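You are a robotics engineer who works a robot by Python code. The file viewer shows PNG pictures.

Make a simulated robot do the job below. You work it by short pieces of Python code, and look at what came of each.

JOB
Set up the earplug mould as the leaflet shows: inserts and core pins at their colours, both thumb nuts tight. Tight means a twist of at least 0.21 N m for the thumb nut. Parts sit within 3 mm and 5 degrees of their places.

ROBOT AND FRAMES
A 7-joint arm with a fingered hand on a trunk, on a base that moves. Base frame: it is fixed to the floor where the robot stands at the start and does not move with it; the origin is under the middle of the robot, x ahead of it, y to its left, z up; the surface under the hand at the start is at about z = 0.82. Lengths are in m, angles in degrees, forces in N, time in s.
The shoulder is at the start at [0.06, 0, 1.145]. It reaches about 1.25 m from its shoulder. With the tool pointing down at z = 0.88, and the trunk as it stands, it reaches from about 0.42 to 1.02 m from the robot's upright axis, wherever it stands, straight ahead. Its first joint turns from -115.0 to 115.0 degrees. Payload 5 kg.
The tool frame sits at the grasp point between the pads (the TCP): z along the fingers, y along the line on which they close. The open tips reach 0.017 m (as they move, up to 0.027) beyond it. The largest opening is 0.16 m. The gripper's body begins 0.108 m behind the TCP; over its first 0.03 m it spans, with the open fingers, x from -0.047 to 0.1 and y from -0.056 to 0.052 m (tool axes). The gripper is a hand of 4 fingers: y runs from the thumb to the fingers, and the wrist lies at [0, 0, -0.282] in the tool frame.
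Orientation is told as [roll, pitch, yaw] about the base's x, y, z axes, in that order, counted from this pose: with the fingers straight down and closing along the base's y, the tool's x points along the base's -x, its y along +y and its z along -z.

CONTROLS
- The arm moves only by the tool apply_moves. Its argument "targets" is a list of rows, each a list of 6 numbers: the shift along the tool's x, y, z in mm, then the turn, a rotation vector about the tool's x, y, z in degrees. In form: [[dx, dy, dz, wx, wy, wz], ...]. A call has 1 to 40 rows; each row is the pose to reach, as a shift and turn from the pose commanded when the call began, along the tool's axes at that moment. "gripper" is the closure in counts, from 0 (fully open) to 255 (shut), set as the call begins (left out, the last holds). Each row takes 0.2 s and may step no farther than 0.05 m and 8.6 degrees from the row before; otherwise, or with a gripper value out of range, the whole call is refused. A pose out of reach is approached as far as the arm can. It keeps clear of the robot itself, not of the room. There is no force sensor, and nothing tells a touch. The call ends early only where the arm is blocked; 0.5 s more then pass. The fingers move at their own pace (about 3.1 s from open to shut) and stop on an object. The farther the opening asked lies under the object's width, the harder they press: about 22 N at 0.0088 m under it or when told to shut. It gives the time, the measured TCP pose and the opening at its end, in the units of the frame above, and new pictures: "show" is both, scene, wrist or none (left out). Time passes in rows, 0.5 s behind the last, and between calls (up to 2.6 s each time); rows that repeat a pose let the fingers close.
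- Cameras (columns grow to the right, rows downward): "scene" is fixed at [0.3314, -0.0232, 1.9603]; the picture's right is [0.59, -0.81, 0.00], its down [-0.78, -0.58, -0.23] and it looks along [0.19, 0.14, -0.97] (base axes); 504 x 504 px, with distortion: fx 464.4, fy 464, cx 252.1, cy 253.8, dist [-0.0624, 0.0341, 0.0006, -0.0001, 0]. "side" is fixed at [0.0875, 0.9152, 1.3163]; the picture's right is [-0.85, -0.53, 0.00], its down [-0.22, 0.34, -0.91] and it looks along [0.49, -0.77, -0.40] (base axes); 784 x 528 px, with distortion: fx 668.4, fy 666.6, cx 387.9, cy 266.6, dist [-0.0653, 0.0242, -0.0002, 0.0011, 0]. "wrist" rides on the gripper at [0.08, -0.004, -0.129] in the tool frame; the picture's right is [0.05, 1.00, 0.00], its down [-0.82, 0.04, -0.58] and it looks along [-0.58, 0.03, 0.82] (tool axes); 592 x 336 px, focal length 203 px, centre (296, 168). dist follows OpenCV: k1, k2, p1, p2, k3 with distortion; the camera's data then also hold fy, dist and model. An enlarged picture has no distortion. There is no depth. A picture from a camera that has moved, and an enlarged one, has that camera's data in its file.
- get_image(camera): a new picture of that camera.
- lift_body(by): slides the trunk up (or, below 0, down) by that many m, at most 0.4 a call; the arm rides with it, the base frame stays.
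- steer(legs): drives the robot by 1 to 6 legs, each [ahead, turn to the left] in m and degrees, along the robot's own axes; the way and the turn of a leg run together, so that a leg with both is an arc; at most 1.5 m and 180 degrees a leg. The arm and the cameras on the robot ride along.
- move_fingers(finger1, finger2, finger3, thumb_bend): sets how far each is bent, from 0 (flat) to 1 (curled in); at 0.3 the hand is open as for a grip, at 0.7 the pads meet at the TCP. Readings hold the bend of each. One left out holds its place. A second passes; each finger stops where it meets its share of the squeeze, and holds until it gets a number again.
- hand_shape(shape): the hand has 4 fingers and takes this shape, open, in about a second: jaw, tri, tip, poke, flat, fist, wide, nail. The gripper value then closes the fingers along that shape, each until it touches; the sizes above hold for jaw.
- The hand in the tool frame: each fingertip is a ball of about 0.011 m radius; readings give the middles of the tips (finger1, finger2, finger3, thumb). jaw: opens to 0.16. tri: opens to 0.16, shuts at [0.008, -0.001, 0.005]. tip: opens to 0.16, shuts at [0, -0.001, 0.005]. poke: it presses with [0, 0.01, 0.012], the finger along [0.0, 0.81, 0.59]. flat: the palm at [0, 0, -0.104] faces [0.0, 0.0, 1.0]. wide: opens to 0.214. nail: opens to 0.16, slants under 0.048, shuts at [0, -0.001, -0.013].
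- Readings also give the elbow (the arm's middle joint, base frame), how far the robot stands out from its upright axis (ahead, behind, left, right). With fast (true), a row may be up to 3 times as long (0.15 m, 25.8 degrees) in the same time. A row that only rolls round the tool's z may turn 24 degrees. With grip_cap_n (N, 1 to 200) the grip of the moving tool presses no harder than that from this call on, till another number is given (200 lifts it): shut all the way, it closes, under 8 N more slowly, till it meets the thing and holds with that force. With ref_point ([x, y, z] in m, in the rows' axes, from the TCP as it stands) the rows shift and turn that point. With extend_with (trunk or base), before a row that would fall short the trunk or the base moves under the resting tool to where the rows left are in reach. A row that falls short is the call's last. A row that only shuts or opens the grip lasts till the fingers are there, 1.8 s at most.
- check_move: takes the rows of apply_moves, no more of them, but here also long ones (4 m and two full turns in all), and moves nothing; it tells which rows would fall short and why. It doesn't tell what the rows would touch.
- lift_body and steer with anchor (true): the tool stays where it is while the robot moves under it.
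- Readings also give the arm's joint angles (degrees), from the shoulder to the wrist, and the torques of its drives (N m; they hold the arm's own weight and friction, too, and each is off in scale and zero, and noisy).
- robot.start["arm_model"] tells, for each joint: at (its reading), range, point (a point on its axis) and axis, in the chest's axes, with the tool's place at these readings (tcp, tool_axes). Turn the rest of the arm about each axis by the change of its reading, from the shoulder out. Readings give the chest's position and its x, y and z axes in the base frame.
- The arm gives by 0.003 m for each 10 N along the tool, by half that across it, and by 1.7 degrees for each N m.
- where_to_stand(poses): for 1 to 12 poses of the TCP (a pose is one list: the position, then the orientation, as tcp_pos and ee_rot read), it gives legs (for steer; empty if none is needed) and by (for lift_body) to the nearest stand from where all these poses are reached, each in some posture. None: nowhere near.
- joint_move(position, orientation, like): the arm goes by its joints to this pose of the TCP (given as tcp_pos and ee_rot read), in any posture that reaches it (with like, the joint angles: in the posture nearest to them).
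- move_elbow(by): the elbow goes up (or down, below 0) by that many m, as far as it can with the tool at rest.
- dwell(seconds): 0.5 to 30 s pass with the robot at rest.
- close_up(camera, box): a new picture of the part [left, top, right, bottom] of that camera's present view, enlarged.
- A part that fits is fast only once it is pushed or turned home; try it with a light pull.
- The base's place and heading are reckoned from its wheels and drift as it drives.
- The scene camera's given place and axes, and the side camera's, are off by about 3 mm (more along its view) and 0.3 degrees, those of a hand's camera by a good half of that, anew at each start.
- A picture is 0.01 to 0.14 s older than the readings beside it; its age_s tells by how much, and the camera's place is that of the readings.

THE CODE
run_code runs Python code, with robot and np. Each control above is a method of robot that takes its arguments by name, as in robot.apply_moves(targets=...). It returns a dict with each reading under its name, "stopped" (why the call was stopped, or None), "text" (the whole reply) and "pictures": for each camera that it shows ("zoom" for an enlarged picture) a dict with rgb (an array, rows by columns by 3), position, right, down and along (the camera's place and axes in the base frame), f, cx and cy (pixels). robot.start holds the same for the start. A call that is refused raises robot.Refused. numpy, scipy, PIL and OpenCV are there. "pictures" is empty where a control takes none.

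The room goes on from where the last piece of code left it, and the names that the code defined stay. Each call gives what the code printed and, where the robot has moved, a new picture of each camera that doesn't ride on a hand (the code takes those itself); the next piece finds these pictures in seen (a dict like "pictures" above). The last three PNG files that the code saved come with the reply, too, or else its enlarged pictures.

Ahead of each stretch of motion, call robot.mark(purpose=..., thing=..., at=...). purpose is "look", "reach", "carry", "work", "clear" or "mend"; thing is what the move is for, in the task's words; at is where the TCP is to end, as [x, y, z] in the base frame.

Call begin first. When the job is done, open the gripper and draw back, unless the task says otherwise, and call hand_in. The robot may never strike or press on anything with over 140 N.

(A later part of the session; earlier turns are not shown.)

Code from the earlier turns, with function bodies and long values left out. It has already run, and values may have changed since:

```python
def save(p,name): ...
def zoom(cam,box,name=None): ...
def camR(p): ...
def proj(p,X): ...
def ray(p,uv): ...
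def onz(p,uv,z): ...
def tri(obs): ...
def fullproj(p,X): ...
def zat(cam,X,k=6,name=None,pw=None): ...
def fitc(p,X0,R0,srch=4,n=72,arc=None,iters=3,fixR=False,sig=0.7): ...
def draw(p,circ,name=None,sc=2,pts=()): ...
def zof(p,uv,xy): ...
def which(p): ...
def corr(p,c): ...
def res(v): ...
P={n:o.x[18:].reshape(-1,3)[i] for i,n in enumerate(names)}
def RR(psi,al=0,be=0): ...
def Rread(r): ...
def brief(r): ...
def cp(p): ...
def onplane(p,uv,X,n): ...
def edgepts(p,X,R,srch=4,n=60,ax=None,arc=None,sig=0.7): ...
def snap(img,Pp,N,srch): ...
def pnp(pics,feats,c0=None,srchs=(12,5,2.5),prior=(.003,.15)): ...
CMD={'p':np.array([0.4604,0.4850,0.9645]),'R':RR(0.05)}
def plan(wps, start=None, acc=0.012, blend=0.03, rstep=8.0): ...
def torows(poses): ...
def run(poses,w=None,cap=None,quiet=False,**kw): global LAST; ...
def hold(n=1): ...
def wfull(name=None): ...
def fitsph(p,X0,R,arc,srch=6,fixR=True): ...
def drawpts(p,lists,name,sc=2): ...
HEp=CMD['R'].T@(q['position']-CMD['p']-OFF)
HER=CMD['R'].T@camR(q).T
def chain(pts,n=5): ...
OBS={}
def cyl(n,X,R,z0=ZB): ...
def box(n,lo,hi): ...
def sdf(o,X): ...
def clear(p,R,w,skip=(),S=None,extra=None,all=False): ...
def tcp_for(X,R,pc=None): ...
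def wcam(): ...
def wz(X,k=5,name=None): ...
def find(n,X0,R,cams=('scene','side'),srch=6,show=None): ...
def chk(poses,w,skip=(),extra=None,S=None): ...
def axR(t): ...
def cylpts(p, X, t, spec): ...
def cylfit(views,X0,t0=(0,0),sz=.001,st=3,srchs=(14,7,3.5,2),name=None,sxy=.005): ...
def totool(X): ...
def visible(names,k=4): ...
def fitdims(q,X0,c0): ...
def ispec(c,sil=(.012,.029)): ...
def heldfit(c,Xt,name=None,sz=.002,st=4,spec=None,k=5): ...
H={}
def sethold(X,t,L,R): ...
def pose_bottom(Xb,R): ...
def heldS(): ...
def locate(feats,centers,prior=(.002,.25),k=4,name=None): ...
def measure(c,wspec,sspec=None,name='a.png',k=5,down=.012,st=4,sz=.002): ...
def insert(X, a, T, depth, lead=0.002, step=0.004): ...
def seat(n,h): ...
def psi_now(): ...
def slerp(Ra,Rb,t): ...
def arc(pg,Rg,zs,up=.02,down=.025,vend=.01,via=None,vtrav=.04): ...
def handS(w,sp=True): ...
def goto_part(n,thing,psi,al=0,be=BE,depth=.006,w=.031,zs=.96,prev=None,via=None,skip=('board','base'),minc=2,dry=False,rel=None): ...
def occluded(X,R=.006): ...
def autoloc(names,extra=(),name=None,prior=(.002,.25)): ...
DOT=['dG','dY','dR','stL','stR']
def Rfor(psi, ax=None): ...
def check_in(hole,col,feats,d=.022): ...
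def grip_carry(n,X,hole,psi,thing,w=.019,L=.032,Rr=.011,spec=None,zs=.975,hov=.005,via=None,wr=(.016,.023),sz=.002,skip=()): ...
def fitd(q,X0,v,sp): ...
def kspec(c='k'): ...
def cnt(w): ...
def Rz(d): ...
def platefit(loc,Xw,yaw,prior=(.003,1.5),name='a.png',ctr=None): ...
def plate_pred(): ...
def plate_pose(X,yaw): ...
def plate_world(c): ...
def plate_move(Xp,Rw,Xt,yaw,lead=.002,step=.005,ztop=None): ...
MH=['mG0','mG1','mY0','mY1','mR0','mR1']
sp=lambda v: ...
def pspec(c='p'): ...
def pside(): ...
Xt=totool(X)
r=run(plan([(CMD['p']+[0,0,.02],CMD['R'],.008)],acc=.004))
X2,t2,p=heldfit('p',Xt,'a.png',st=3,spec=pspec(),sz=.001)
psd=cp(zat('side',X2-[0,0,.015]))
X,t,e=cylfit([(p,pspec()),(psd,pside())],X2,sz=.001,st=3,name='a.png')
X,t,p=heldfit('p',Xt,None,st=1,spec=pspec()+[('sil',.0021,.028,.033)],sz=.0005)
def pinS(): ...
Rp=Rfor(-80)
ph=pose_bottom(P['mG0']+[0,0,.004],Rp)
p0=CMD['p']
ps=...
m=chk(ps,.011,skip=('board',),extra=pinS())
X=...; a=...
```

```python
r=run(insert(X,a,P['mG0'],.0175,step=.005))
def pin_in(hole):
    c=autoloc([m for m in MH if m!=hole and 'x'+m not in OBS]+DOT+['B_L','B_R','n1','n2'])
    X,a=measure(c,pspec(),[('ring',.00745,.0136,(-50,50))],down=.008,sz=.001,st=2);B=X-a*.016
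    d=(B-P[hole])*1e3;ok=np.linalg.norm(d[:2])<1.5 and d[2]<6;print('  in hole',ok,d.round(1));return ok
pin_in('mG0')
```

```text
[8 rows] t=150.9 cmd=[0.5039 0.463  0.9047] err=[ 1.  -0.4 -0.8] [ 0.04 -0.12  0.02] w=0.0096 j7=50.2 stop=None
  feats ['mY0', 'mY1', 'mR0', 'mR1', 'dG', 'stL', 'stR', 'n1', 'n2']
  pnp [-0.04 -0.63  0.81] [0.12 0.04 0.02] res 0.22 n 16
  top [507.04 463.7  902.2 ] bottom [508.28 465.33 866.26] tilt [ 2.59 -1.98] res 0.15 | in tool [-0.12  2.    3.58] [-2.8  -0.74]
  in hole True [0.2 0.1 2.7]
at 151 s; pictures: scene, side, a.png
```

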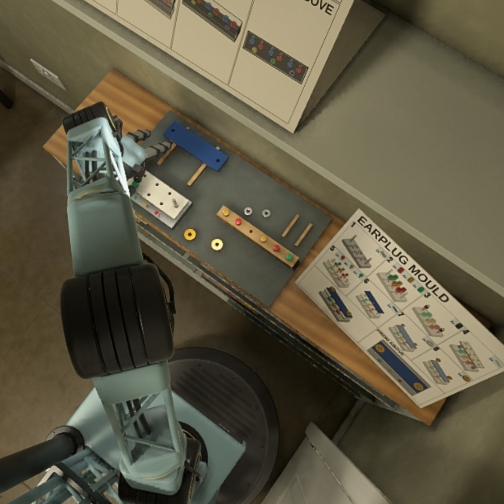

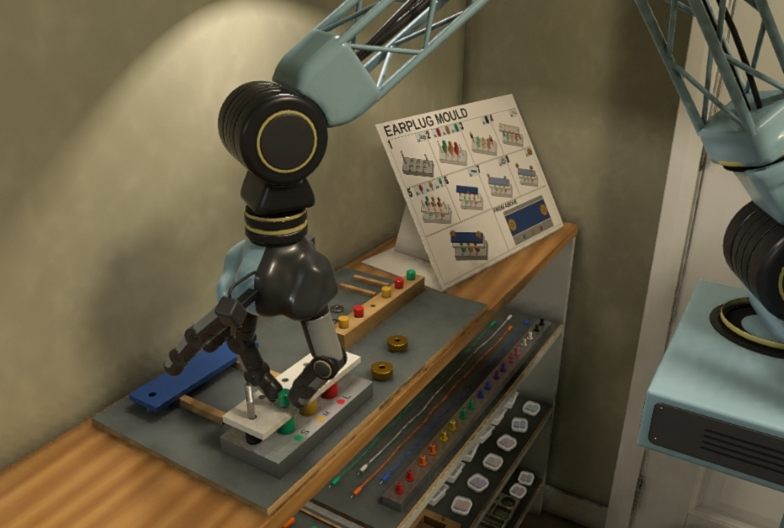

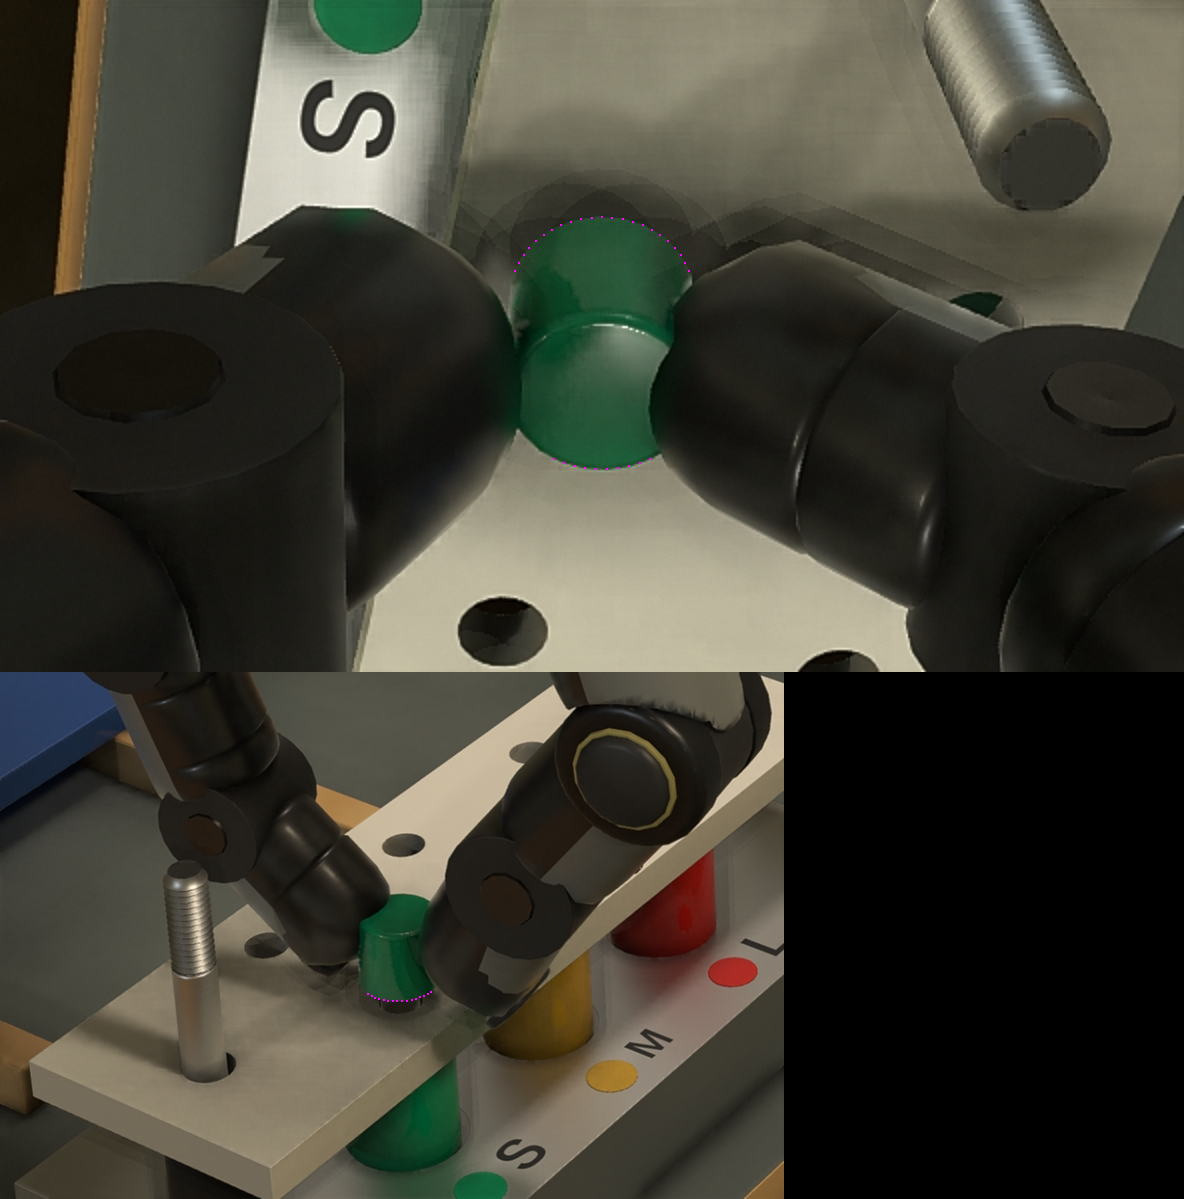

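```python
PC=np.array([0,.0005,.0048])
def pin_seat(n,h): P[n]=P[h]+[0,0,.014];cyl('x'+h,P[n],.0075,z0=.8835)
def pspec0(c='p'): return [('ring',.00745,.0004,(115,245)),('sil',.00745,.004,.012),('ring',.00745,.0136,(-70,70))]
def goto_pin(n,thing,prev,psi=-80,zs=.962):
    ok=goto_part(n,thing,psi,be=-1,depth=.003,w=.0245,zs=zs,prev=prev,skip=('board','rack','white'),minc=1,rel=.0225)
    if ok:
        X,t,p=heldfit('p',totool(P[n]),'a.png',st=.3,spec=pspec0(),sz=.0005);return X
pin_seat('pG1','mG0')
X=goto_pin('pG2','green core pin','green core pin',psi=-75)
ob,ims=find('pG1',P['pG1']-[0,0,.0002],.0073,cams=('side','scene'),srch=4);print(tri(ob)[0],P['pG1']);ims[0].save('b.png')
```

```text
min clearance (4.2, 'xmG0', 0) of 21
[1 rows] t=152.4 cmd=[0.5039 0.463  0.9047] err=[ 1.  -0.3 -0.8] [ 0.04 -0.12  0.02] w=0.022 j7=50.2 stop=None
[21 rows] t=157.1 cmd=[0.585  0.0547 0.873 ] err=[ 0.3 -0.1 -0.7] [ 0.12 -0.07 -0.  ] w=0.0242 j7=-2.7 stop=None
  top in tool [0.09 0.87 2.01] axis in tool [0.06 0.88] tilt [-0.03 -0.13] res 0.14
  pG1 side [507.6262 462.8189 897.3   ] 7.29 0.55
  pG1 scene [506.9903 463.4489 897.3   ] 7.4 0.14
[0.507  0.4633 0.8978] [0.5074 0.4643 0.8975]
at 157 s; pictures: scene, side, a.png, b.png
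```

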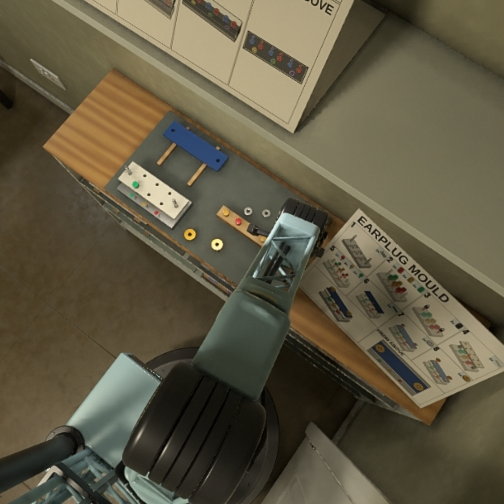

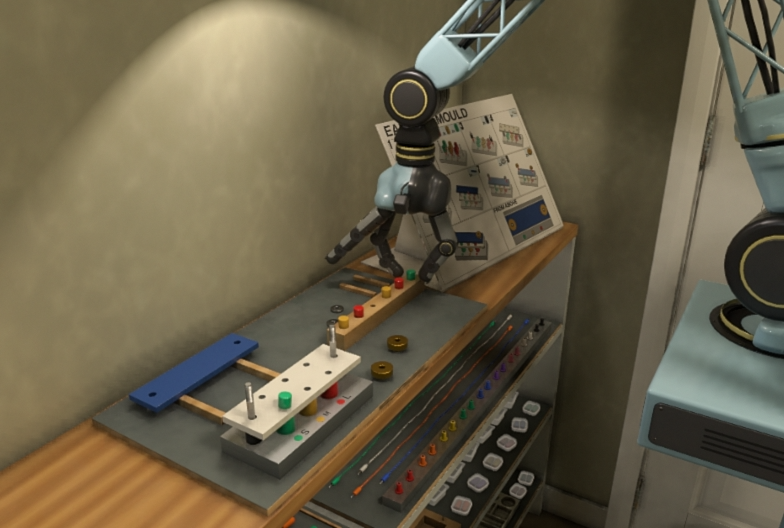

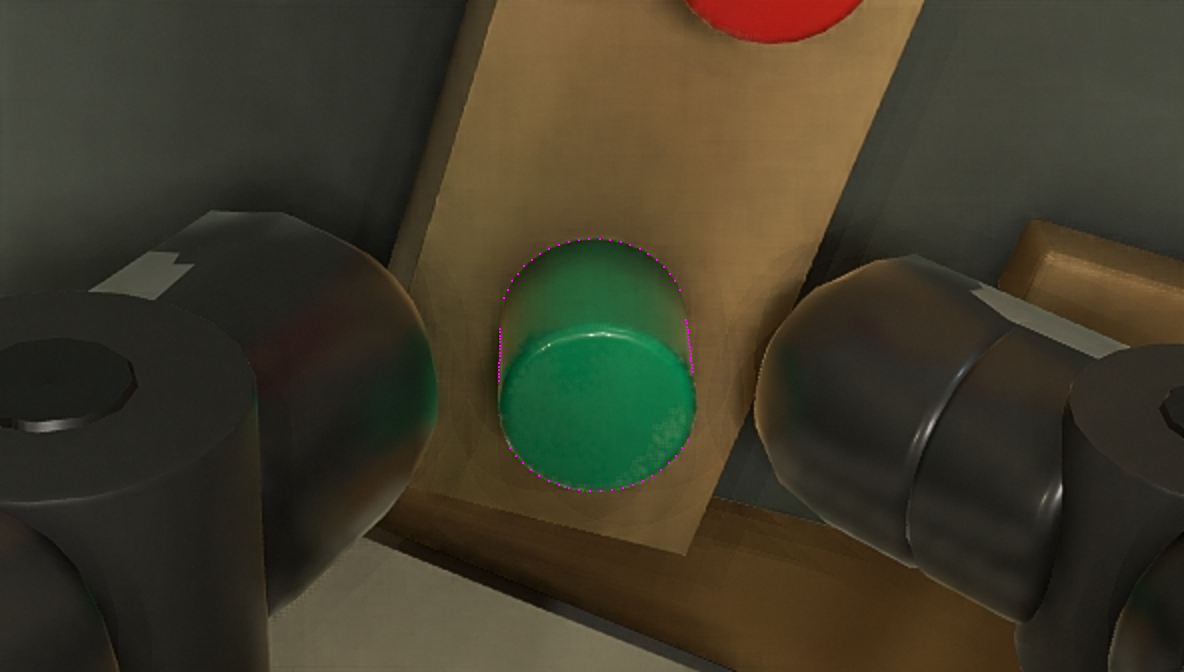

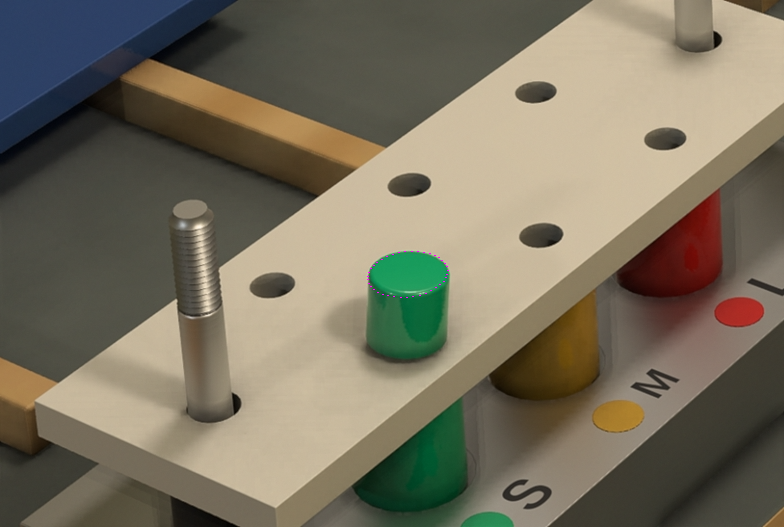

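```python
def pin_carry(n,X,hole,psi,thing,w=.0113):
    Xt=totool(X);r=run(hold(1),w=w,cap=5);print('  tips',r['fingertips'][1],r['fingertips'][3],r['bend'])
    X,t,p=heldfit('p',Xt,'b.png',st=2,spec=pspec(),sz=.0005)
    if not .007<r['grip_width']<.016:print('GRIP?');return None
    Xt=totool(X);H.update(top=np.array([Xt[0],1.5e-3,Xt[2]+.0006]),ax=np.array([0,.03,-1.])/np.hypot(.03,1),L=.036,R=.0075);OBS.pop(n,None)
    Rp=Rfor(psi);ph=pose_bottom(P[hole]+[0,0,.005],Rp);p0=CMD['p'];R_=CMD['R'];u=ph-p0;u[2]=0;u/=np.linalg.norm(u)
    ps=plan([(p0+[0,0,.032],R_,.008,.006),(np.r_[p0[:2],.974]+u*.02,slerp(R_,Rp,.1),.03,.04),(np.r_[ph[:2],.974]-u*.015,slerp(R_,Rp,.95),.04,.03),(ph+[0,0,.014],Rp,.022,.01),(ph,Rp,.010)],acc=.008)
    m=chk(ps[5:],w,skip=('board',),extra=pinS())
    if m<2:print('NOT RUN');return None
    robot.mark(purpose='carry',thing=thing,at=list(ph-[0,0,.022]));run(ps);wfull('c.png')
    c=autoloc([m for m in MH if m!=hole and 'x'+m not in OBS]+DOT+['B_L','B_R','n1','n2'])
    X,a=measure(c,pspec()+[('sil',.0021,.028,.033)],pside(),down=.012,sz=.001,st=3);print(P[hole]);return X,a
out=pin_carry('pG2',X,'mG1',-42,'green core pin')
```

```text
[1 rows] t=158.2 cmd=[0.585  0.0547 0.873 ] err=[ 0.6  0.5 -0.9] [ 0.15 -0.17 -0.  ] w=0.0146 j7=-2.7 stop=None
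  tips [-0.0001, 0.0183, 0.0061] [0.0002, -0.0178, 0.0035] [0.1, 0.66, 0.1, 0.67]
  top in tool [-0.77  2.27  2.04] axis in tool [-1.44  7.89] tilt [-0.39  7.06] res 0.1
min clearance (4.8, 'white', 17) of 18
[23 rows] t=163.2 cmd=[0.5377 0.463  0.9267] err=[ 2.  -0.   0.2] [-0.16  0.15 -0.1 ] w=0.0133 j7=9.9 stop=None
  feats ['mY0', 'mR0', 'dG', 'dY', 'dR', 'stL', 'B_R', 'n1']
  pnp [ 1.02 -0.25  1.06] [-0.18  0.23 -0.03] res 0.2 n 17
  top [540.87 463.8  925.76] bottom [540.1  463.31 889.78] tilt [-0.77  1.22] res 0.34 | in tool [-0.75  1.5   2.33] [-0.35  2.82]
[0.5404 0.4645 0.8835]
at 163 s; pictures: scene, side, b.png, c.png, a.png
```

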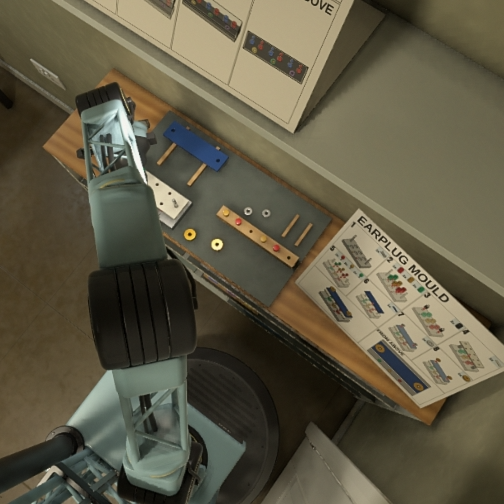

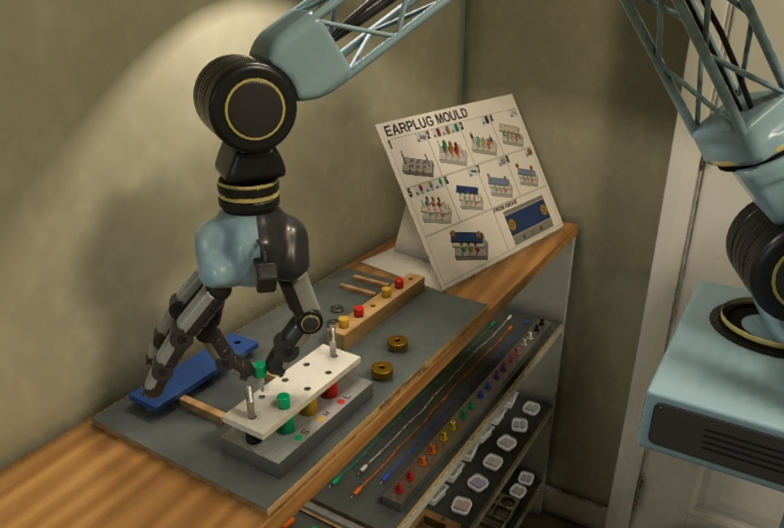

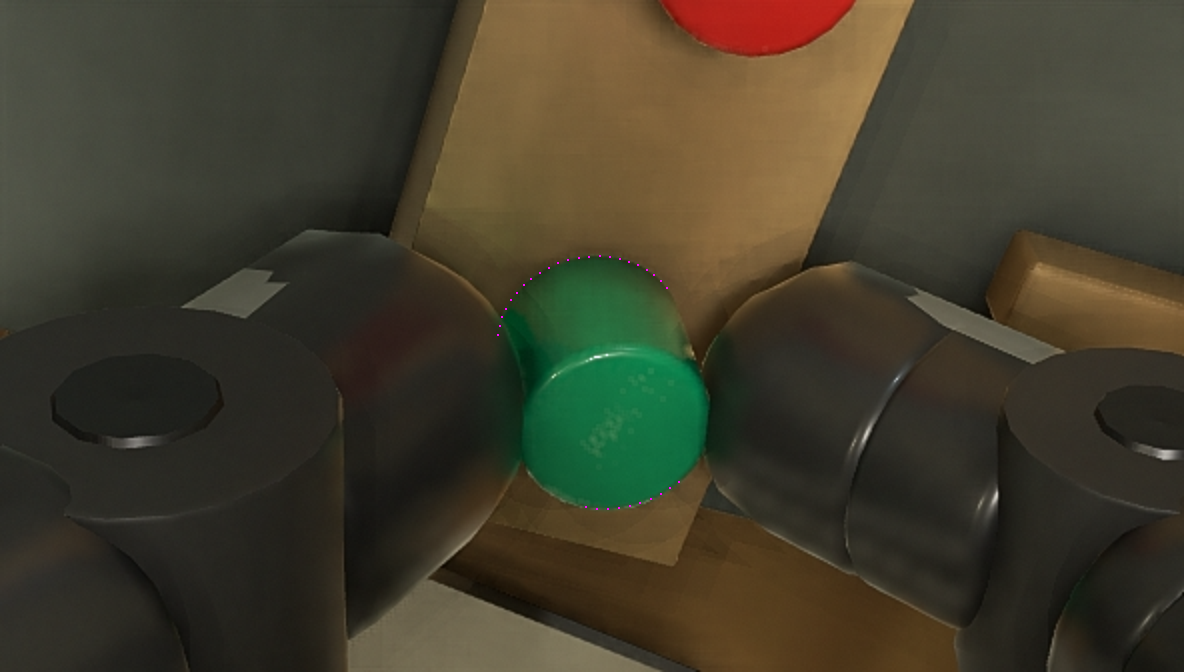

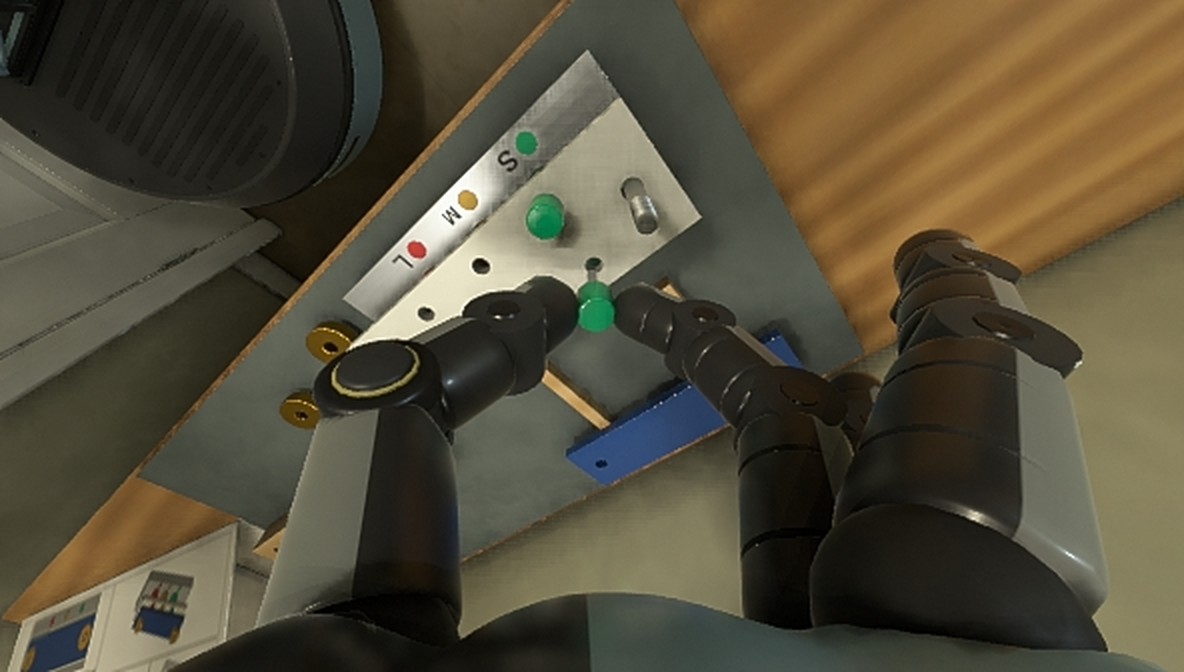

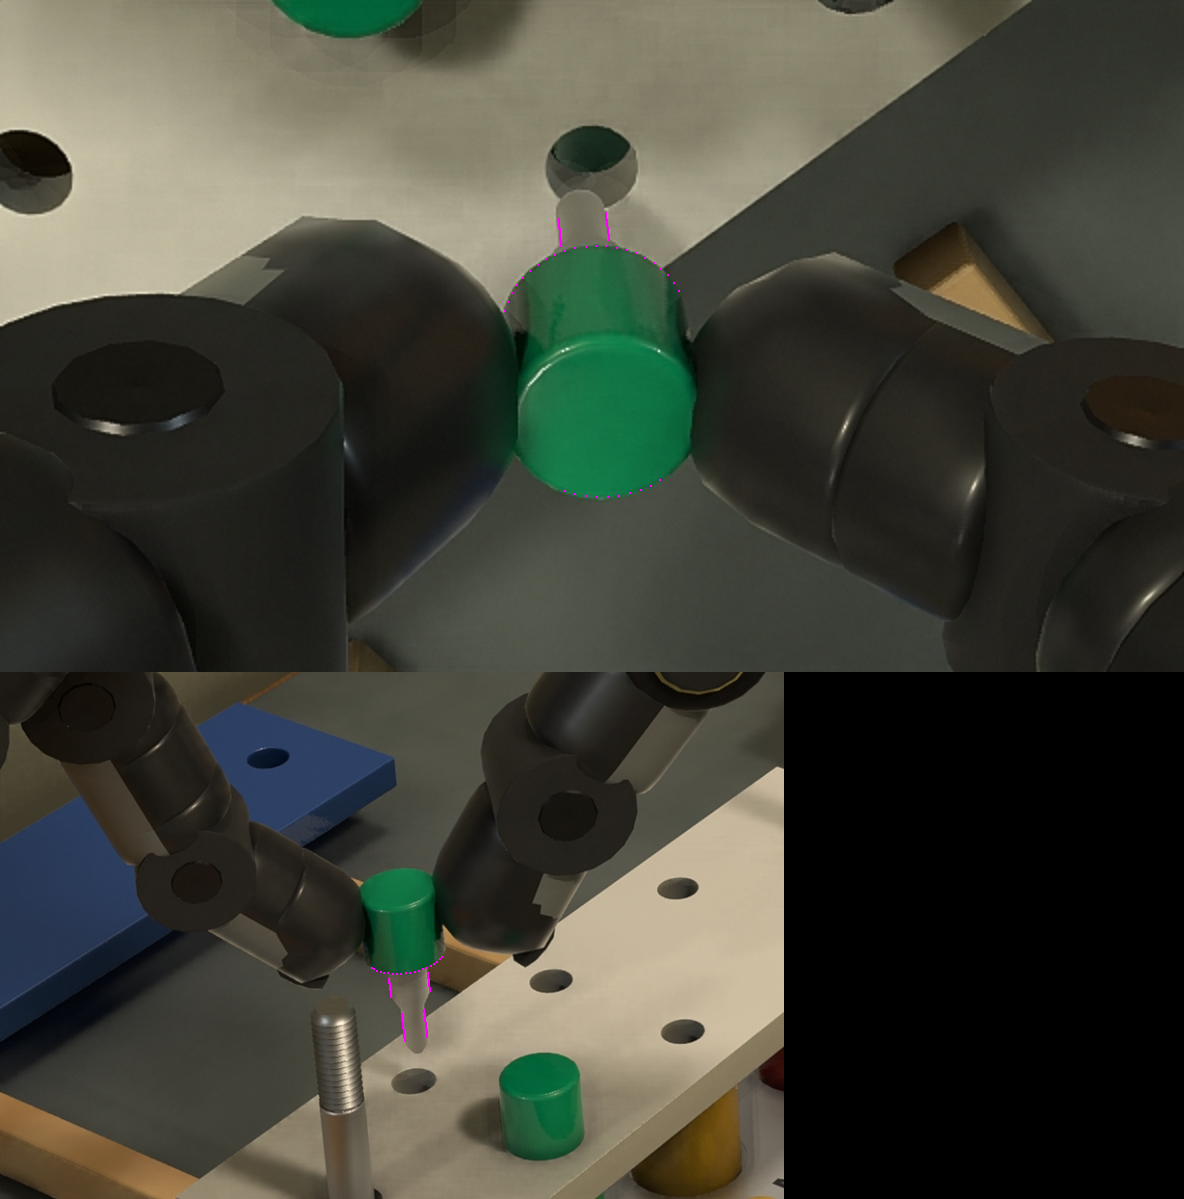

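```python
def pin_in(hole):
    c=autoloc([m for m in MH if m!=hole and 'x'+m not in OBS]+DOT+['B_L','B_R','n1','n2'])
    X,a=measure(c,pspec(),[('ring',.00745,.0136,(-50,50)),('sil',.0036,.018,.020)],down=.008,sz=.001,st=2,name='c.png');B=X-a*.020
    d=(B-P[hole])*1e3;ok=np.linalg.norm(d[:2])<1.6 and d[2]<3.5;print('  in hole',ok,d.round(1));return ok
r=run(insert(*out,P['mG1'],.0148,step=.005))
if pin_in('mG1'):
    pin_seat('pG2','mG1')
    X=goto_pin('pR1','red core pin','green core pin')
    zat('side',P['mY0'],name='b.png')
```

```text
[7 rows] t=164.7 cmd=[0.5372 0.4637 0.9056] err=[ 1.1 -1.  -1.1] [ 0.06  0.07 -0.1 ] w=0.0133 j7=11.0 stop=None
  feats ['mY0', 'dG', 'dY', 'dR', 'stL', 'B_R']
  pnp [ 1.02 -0.42  1.4 ] [-0.09  0.24 -0.02] res 0.2 n 11
  top [539.85 464.76 905.92] bottom [540.26 465.1  869.92] tilt [ 0.55 -0.65] res 0.2 | in tool [-0.2   1.34  1.32] [-0.15  2.04]
  in hole True [-0.3  0.5  2.4]
min clearance (4.3, 'pR1', 15) of 17
[1 rows] t=166.2 cmd=[0.5372 0.4637 0.9056] err=[ 0.9 -0.8 -1. ] [ 0.06  0.07 -0.1 ] w=0.0221 j7=11.0 stop=None
[17 rows] t=170.0 cmd=[0.5843 0.2067 0.873 ] err=[ 0.6  1.7 -1.5] [-0.21  0.06  0.1 ] w=0.0241 j7=20.9 stop=None
  top in tool [-0.5   0.3   3.04] axis in tool [0.06 0.71] tilt [-0.01 -0.29] res 0.19
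at 170 s; pictures: scene, side, c.png, a.png, b.png
```

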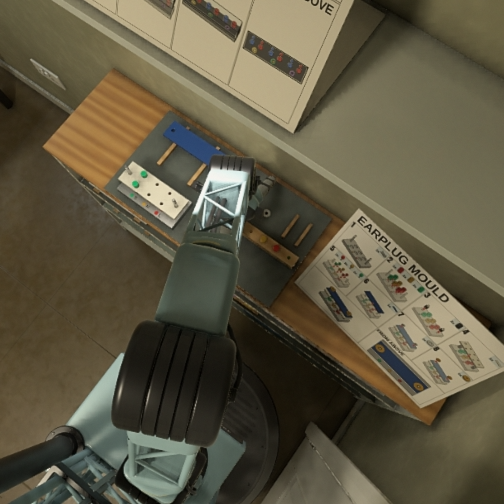

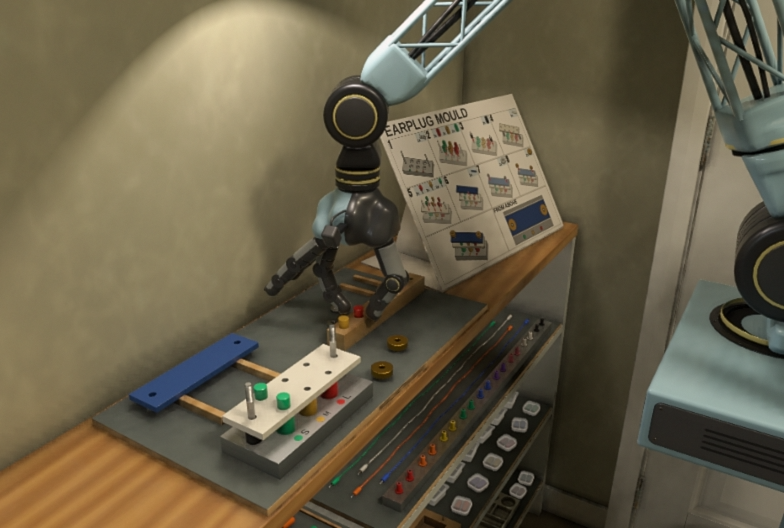

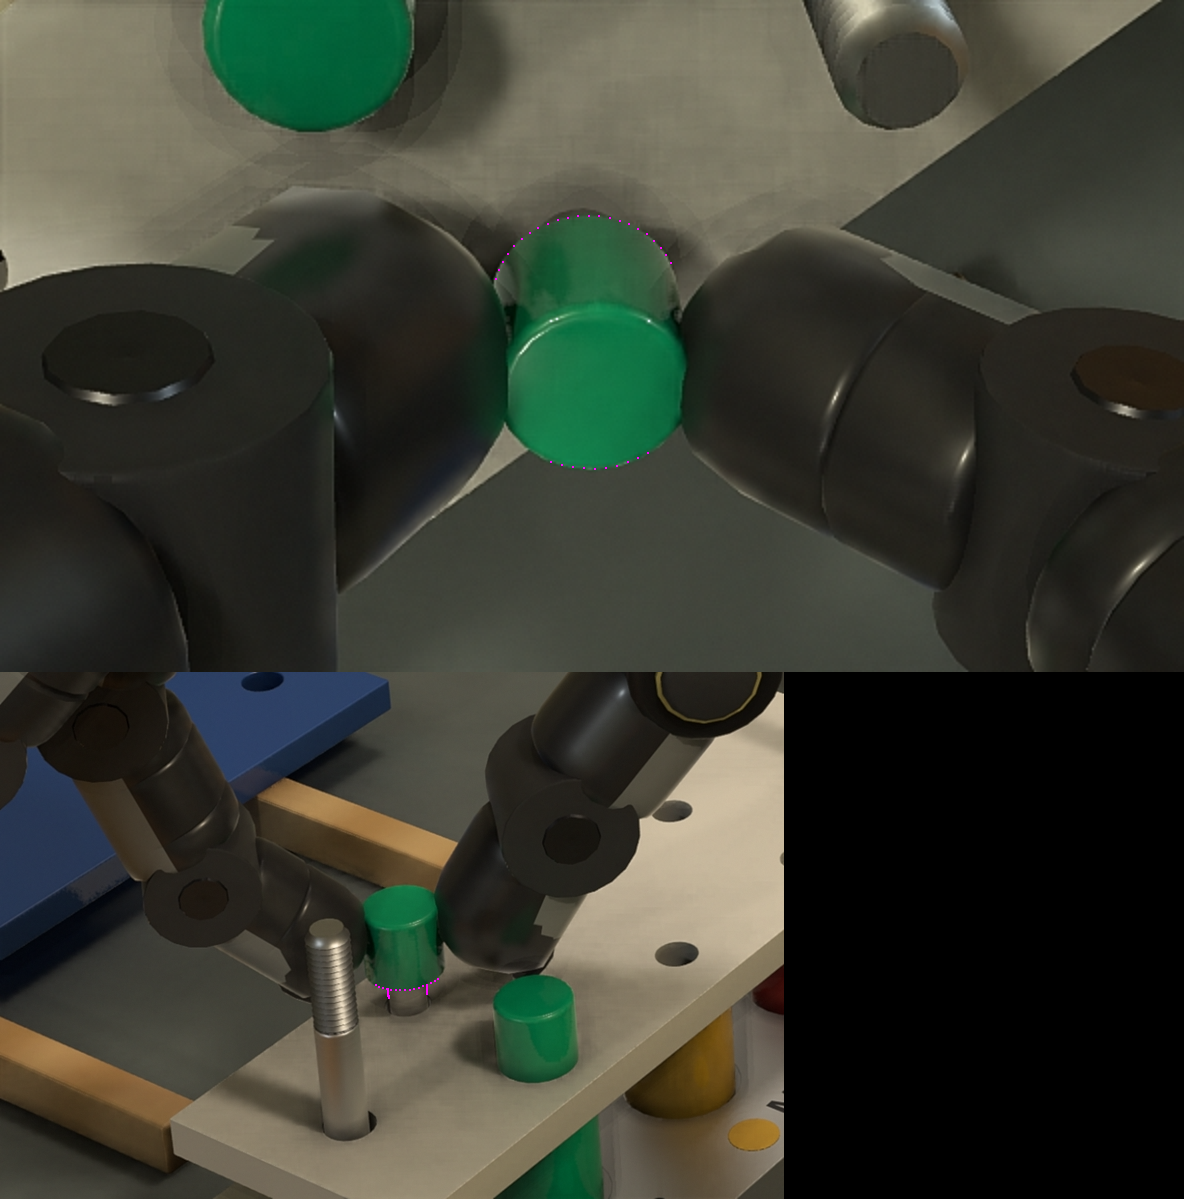

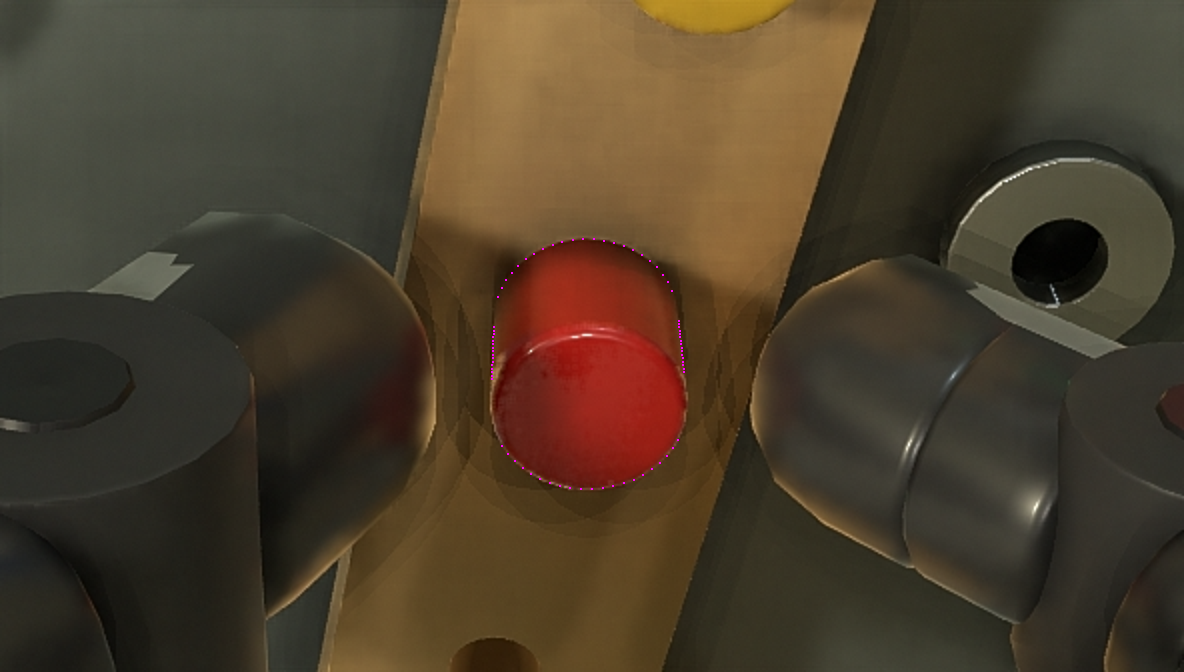

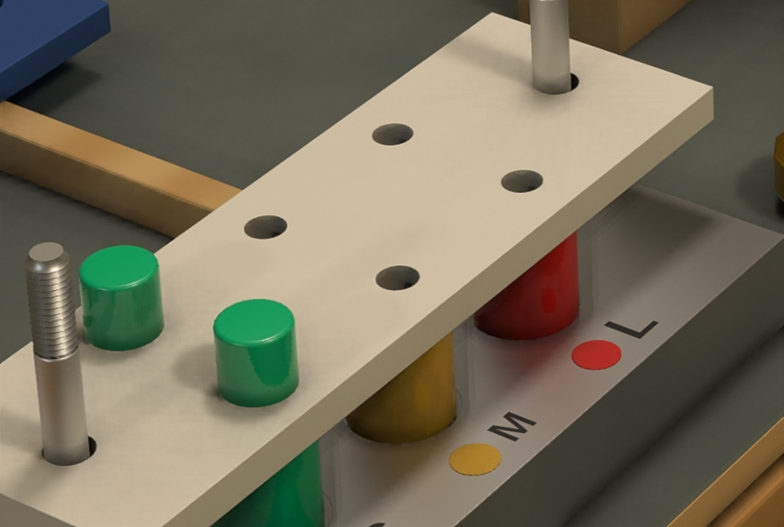

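```python
def pin_rel(n):
    fs=[m for m in ['pY1','pR1','pY2','pR2'] if m in OBS]+['w1','w2','n1','n2','B_R','stR']
    H.update(top=totool(P[n]),ax=np.array([0,0,-1.]),L=.014,R=.0001)
    c=autoloc(fs);q=corr(wcam(),c);Xt=HEp+HER@camR(q)@(P[n]-q['position']);print('  top in tool by pnp',Xt*1e3);return Xt
Xt=pin_rel('pR1')
zat('side',P['pR1'],name='b.png');
```

```text
feats ['pY1', 'pR1', 'pY2', 'pR2', 'w1', 'n2']
  pnp [1.26 0.67 0.76] [-0.25  0.53  0.13] res 0.3 n 9
  top in tool by pnp [-0.1025  0.2676  2.7085]
at 170 s; pictures: b.png
```

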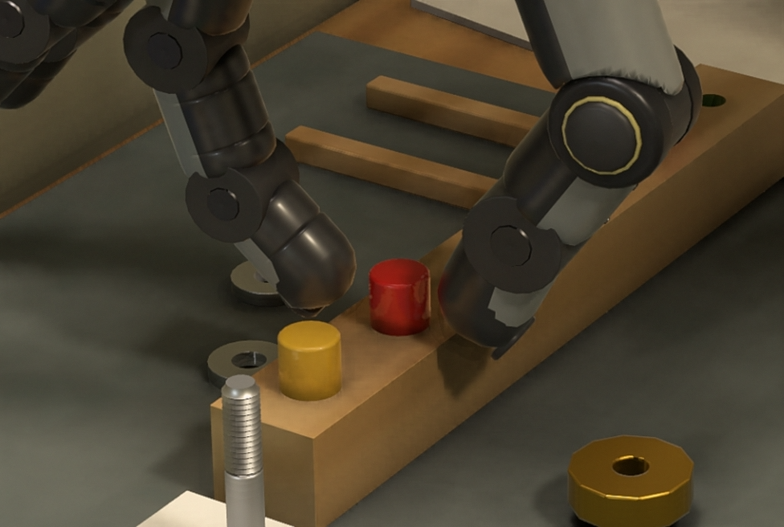

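```python
def pin_carry(n,Xt,hole,psi,thing,w=.0113):
    dz=float(np.clip(Xt[2]-.0019,-.001,.0015));dx=Xt[0] if abs(Xt[0])>.0007 else 0
    r=run([(CMD['p']-[0,0,dz]+CMD['R'][:,0]*dx,CMD['R'])]*(2 if abs(dz)>.0003 else 1),w=w,cap=5);print('  tips',r['fingertips'][1],r['fingertips'][3],r['bend'])
    X,t,p=heldfit('p',Xt-[dx,0,dz],'b.png',st=2,spec=pspec(),sz=.0005)
    if not .007<r['grip_width']<.0165:print('GRIP?');return None
    Xt=totool(X);H.update(top=np.array([Xt[0],1.5e-3,Xt[2]+.0003]),ax=np.array([0,.04,-1.])/np.hypot(.04,1),L=.036,R=.0075);OBS.pop(n,None)
    Rp=Rfor(psi);ph=pose_bottom(P[hole]+[0,0,.004],Rp);p0=CMD['p'];R_=CMD['R'];u=ph-p0;u[2]=0;u/=np.linalg.norm(u)
    ps=plan([(p0+[0,0,.032],R_,.008,.006),(np.r_[p0[:2],.974]+u*.02,slerp(R_,Rp,.1),.03,.04),(np.r_[ph[:2],.974]-u*.008,slerp(R_,Rp,.95),.04,.025),(ph+[0,0,.014],Rp,.022,.01),(ph,Rp,.010)],acc=.008)
    m=chk(ps[5:],w,skip=('board',),extra=pinS())
    if m<2:print('NOT RUN');return None
    robot.mark(purpose='carry',thing=thing,at=list(ph-[0,0,.020]));run(ps);wfull('c.png')
    c=autoloc([m for m in MH if m!=hole and 'x'+m not in OBS]+DOT+['B_L','B_R','n1','n2'])
    X,a=measure(c,pspec()+[('sil',.0021,.028,.033)],pside(),down=.012,sz=.001,st=3);print(P[hole]);return X,a
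out=pin_carry('pR1',Xt,'mR1',-85,'red core pin')
```

```text
[2 rows] t=171.3 cmd=[0.5843 0.2067 0.8722] err=[ 0.9  0.  -0.7] [-0.2  -0.03 -0.  ] w=0.0161 j7=20.9 stop=None
  tips [0.0001, 0.0167, 0.0062] [0.0, -0.0181, 0.0032] [0.14, 0.67, 0.14, 0.66]
  top in tool [-0.24  1.59  0.81] axis in tool [-1.43  7.31] tilt [0.31 6.48] res 0.12
min clearance (3.8, 'white', 11) of 12
[17 rows] t=175.2 cmd=[0.5381 0.3838 0.9242] err=[ 0.9  0.2 -0.6] [ 0.2   0.01 -0.  ] w=0.0125 j7=44.4 stop=None
  feats ['mY0', 'mY1', 'mR0', 'dY', 'dR', 'stR', 'B_R', 'n2']
  pnp [ 0.18 -1.22  0.43] [0.5  0.19 0.14] res 0.22 n 10
  top [540.87 384.73 922.55] bottom [538.53 384.74 886.63] tilt [0.02 3.73] res 0.22 | in tool [0.05 1.64 1.74] [0.16 5.85]
[0.5408 0.3845 0.8835]
at 175 s; pictures: scene, side, b.png, c.png, a.png
```

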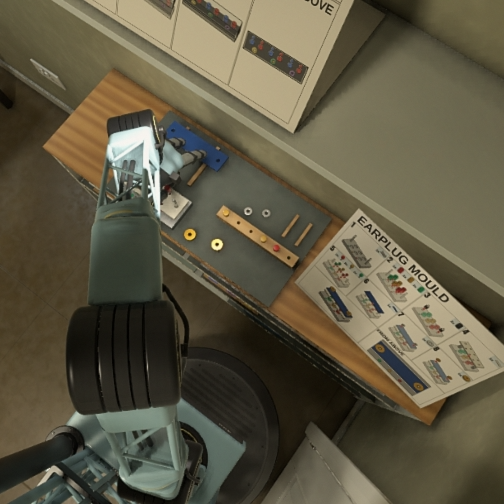

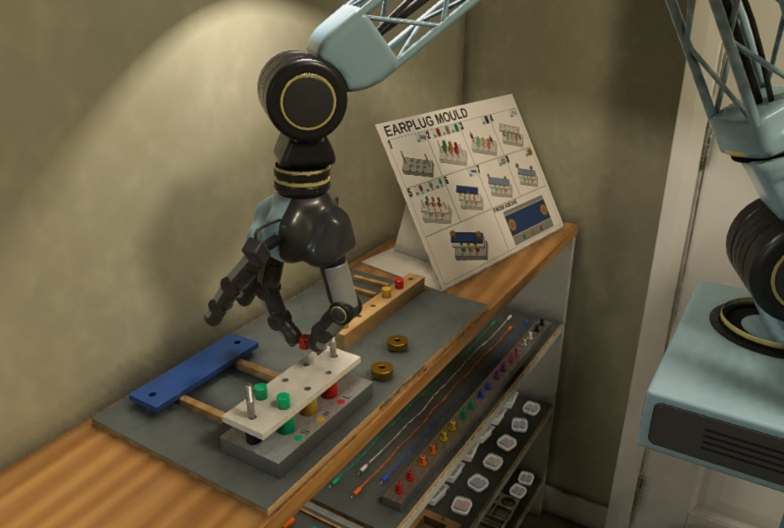

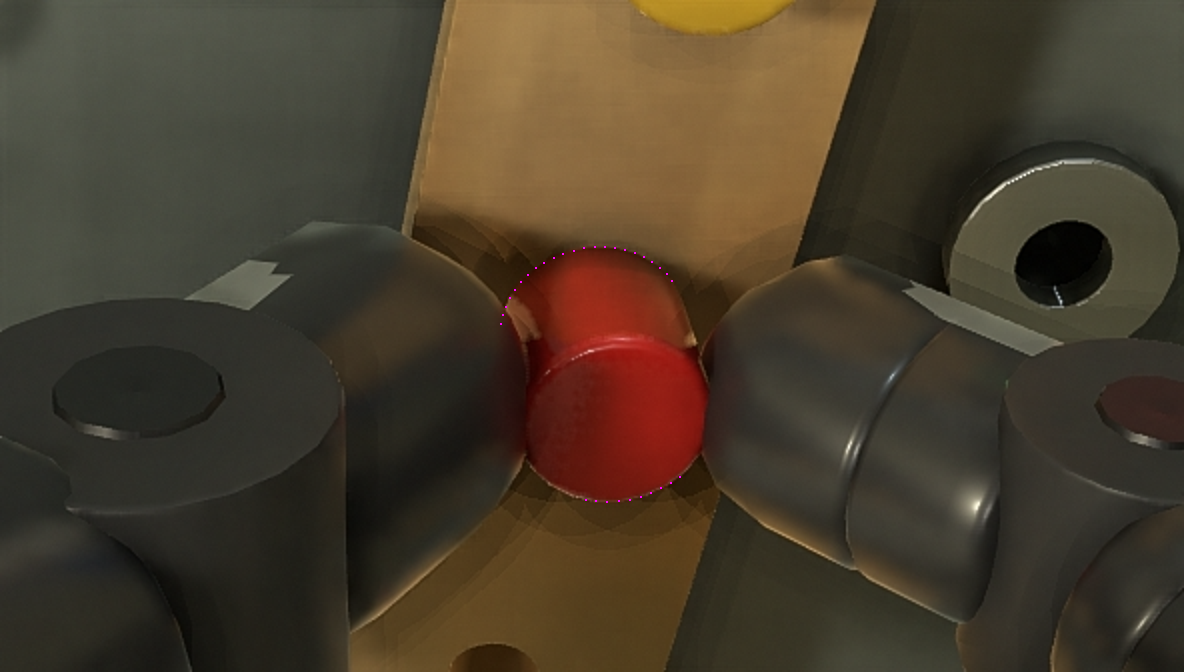

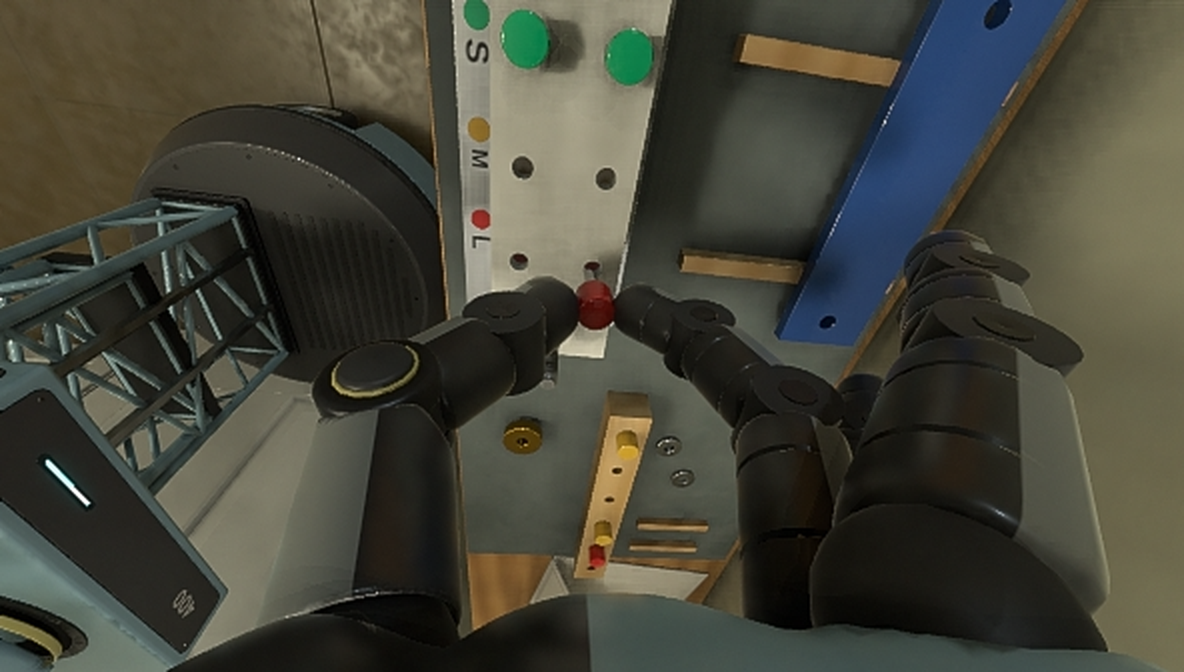

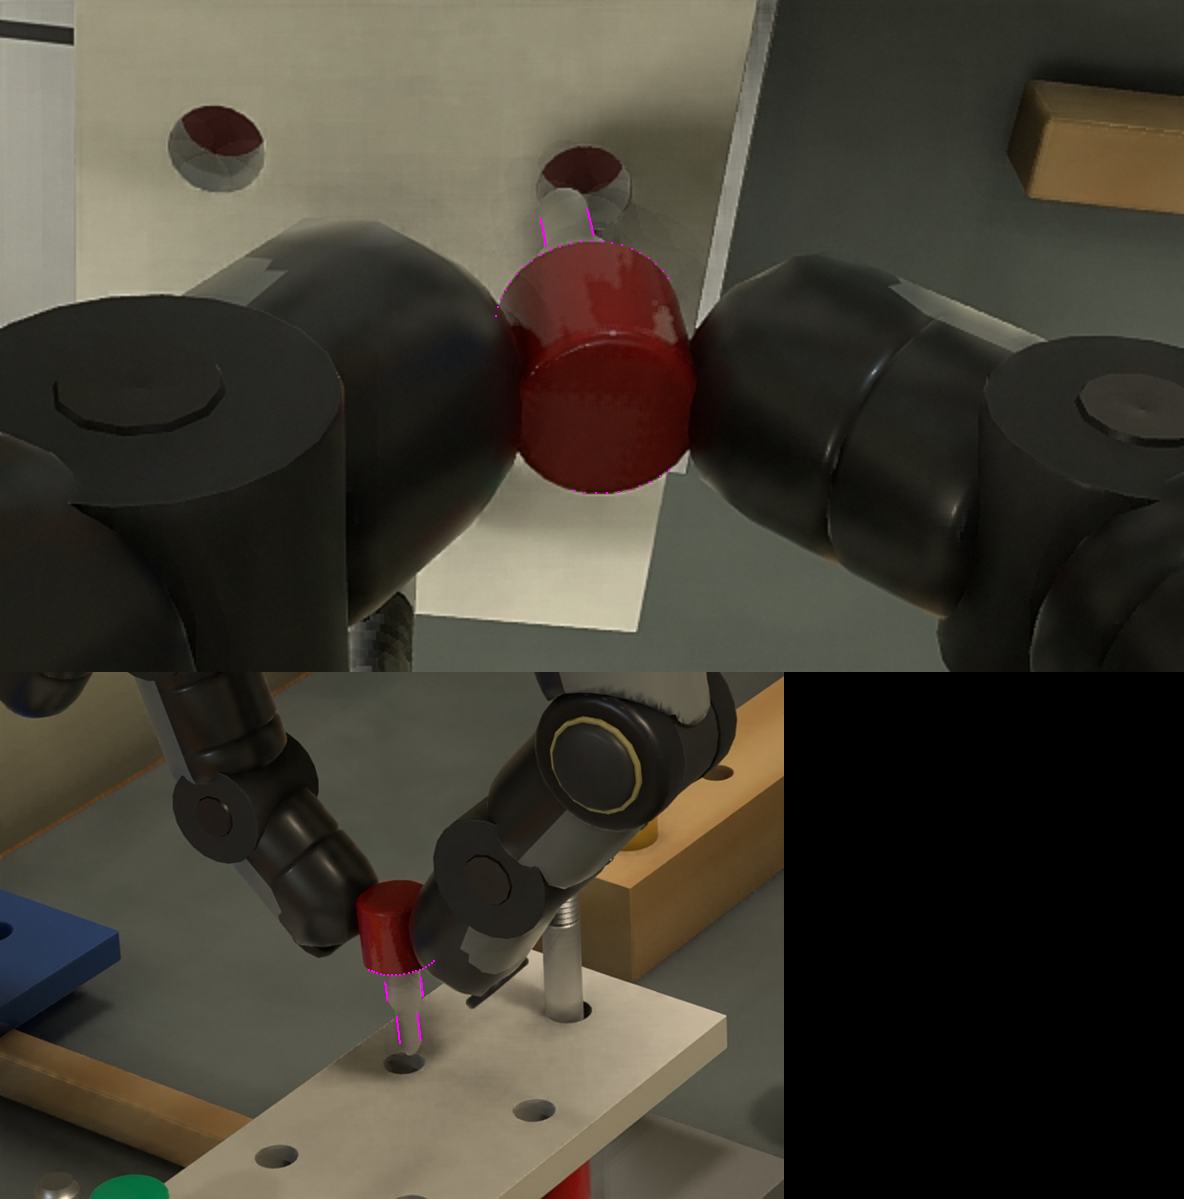

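```python
def pin_in(hole):
    c=autoloc([m for m in MH if m!=hole and 'x'+m not in OBS]+DOT+['B_L','B_R','n1','n2'])
    X,a=measure(c,pspec(),[('ring',.00745,.0136,(-50,50)),('sil',.0036,.018,.020)],down=.008,sz=.001,st=2,name='c.png');B=X-a*.022
    d=(B-P[hole])*1e3;ok=np.linalg.norm(d[:2])<1.7 and d[2]<2.5;print('  in hole',ok,d.round(1));return ok
r=run(insert(*out,P['mR1'],.0138,step=.005))
if pin_in('mR1'):
    pin_seat('pR1','mR1')
    X=goto_pin('pR2','red core pin','red core pin');Xt=pin_rel('pR2')
    zat('side',P['mY0'],name='b.png')
```

```text
[8 rows] t=177.2 cmd=[0.5379 0.3835 0.9072] err=[ 1.3  1.1 -0.9] [ 0.13  0.11 -0.09] w=0.0125 j7=48.7 stop=None
  feats ['mY0', 'mY1', 'mR0', 'dY', 'dR', 'stR', 'B_R', 'n2']
  pnp [-0.08 -0.06  0.73] [0.29 0.1  0.11] res 0.22 n 10
  top [540.67 385.24 906.44] bottom [540.45 385.13 870.44] tilt [-0.18  0.35] res 0.06 | in tool [0.12 1.66 1.6 ] [0.11 6.28]
  in hole True [-0.3  0.7  0.9]
min clearance (4.3, 'pR2', 16) of 18
[1 rows] t=178.7 cmd=[0.5379 0.3835 0.9072] err=[ 1.1  1.  -0.6] [ 0.13  0.11 -0.09] w=0.0222 j7=48.7 stop=None
[18 rows] t=182.8 cmd=[0.5849 0.0925 0.873 ] err=[ 0.6 -0.4 -1. ] [ 0.1   0.02 -0.3 ] w=0.0234 j7=6.2 stop=None
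  top in tool [0.32 0.05 1.7 ] axis in tool [0.01 0.92] tilt [ 0.   -0.08] res 0.19
  feats ['pY2', 'pR2', 'w2']
  pnp [ 1.59 -1.09  0.71] [ 0.37  0.36 -0.09] res 0.21 n 4
  top in tool by pnp [ 0.3903 -0.0388  1.8624]
at 183 s; pictures: scene, side, c.png, a.png, b.png
```

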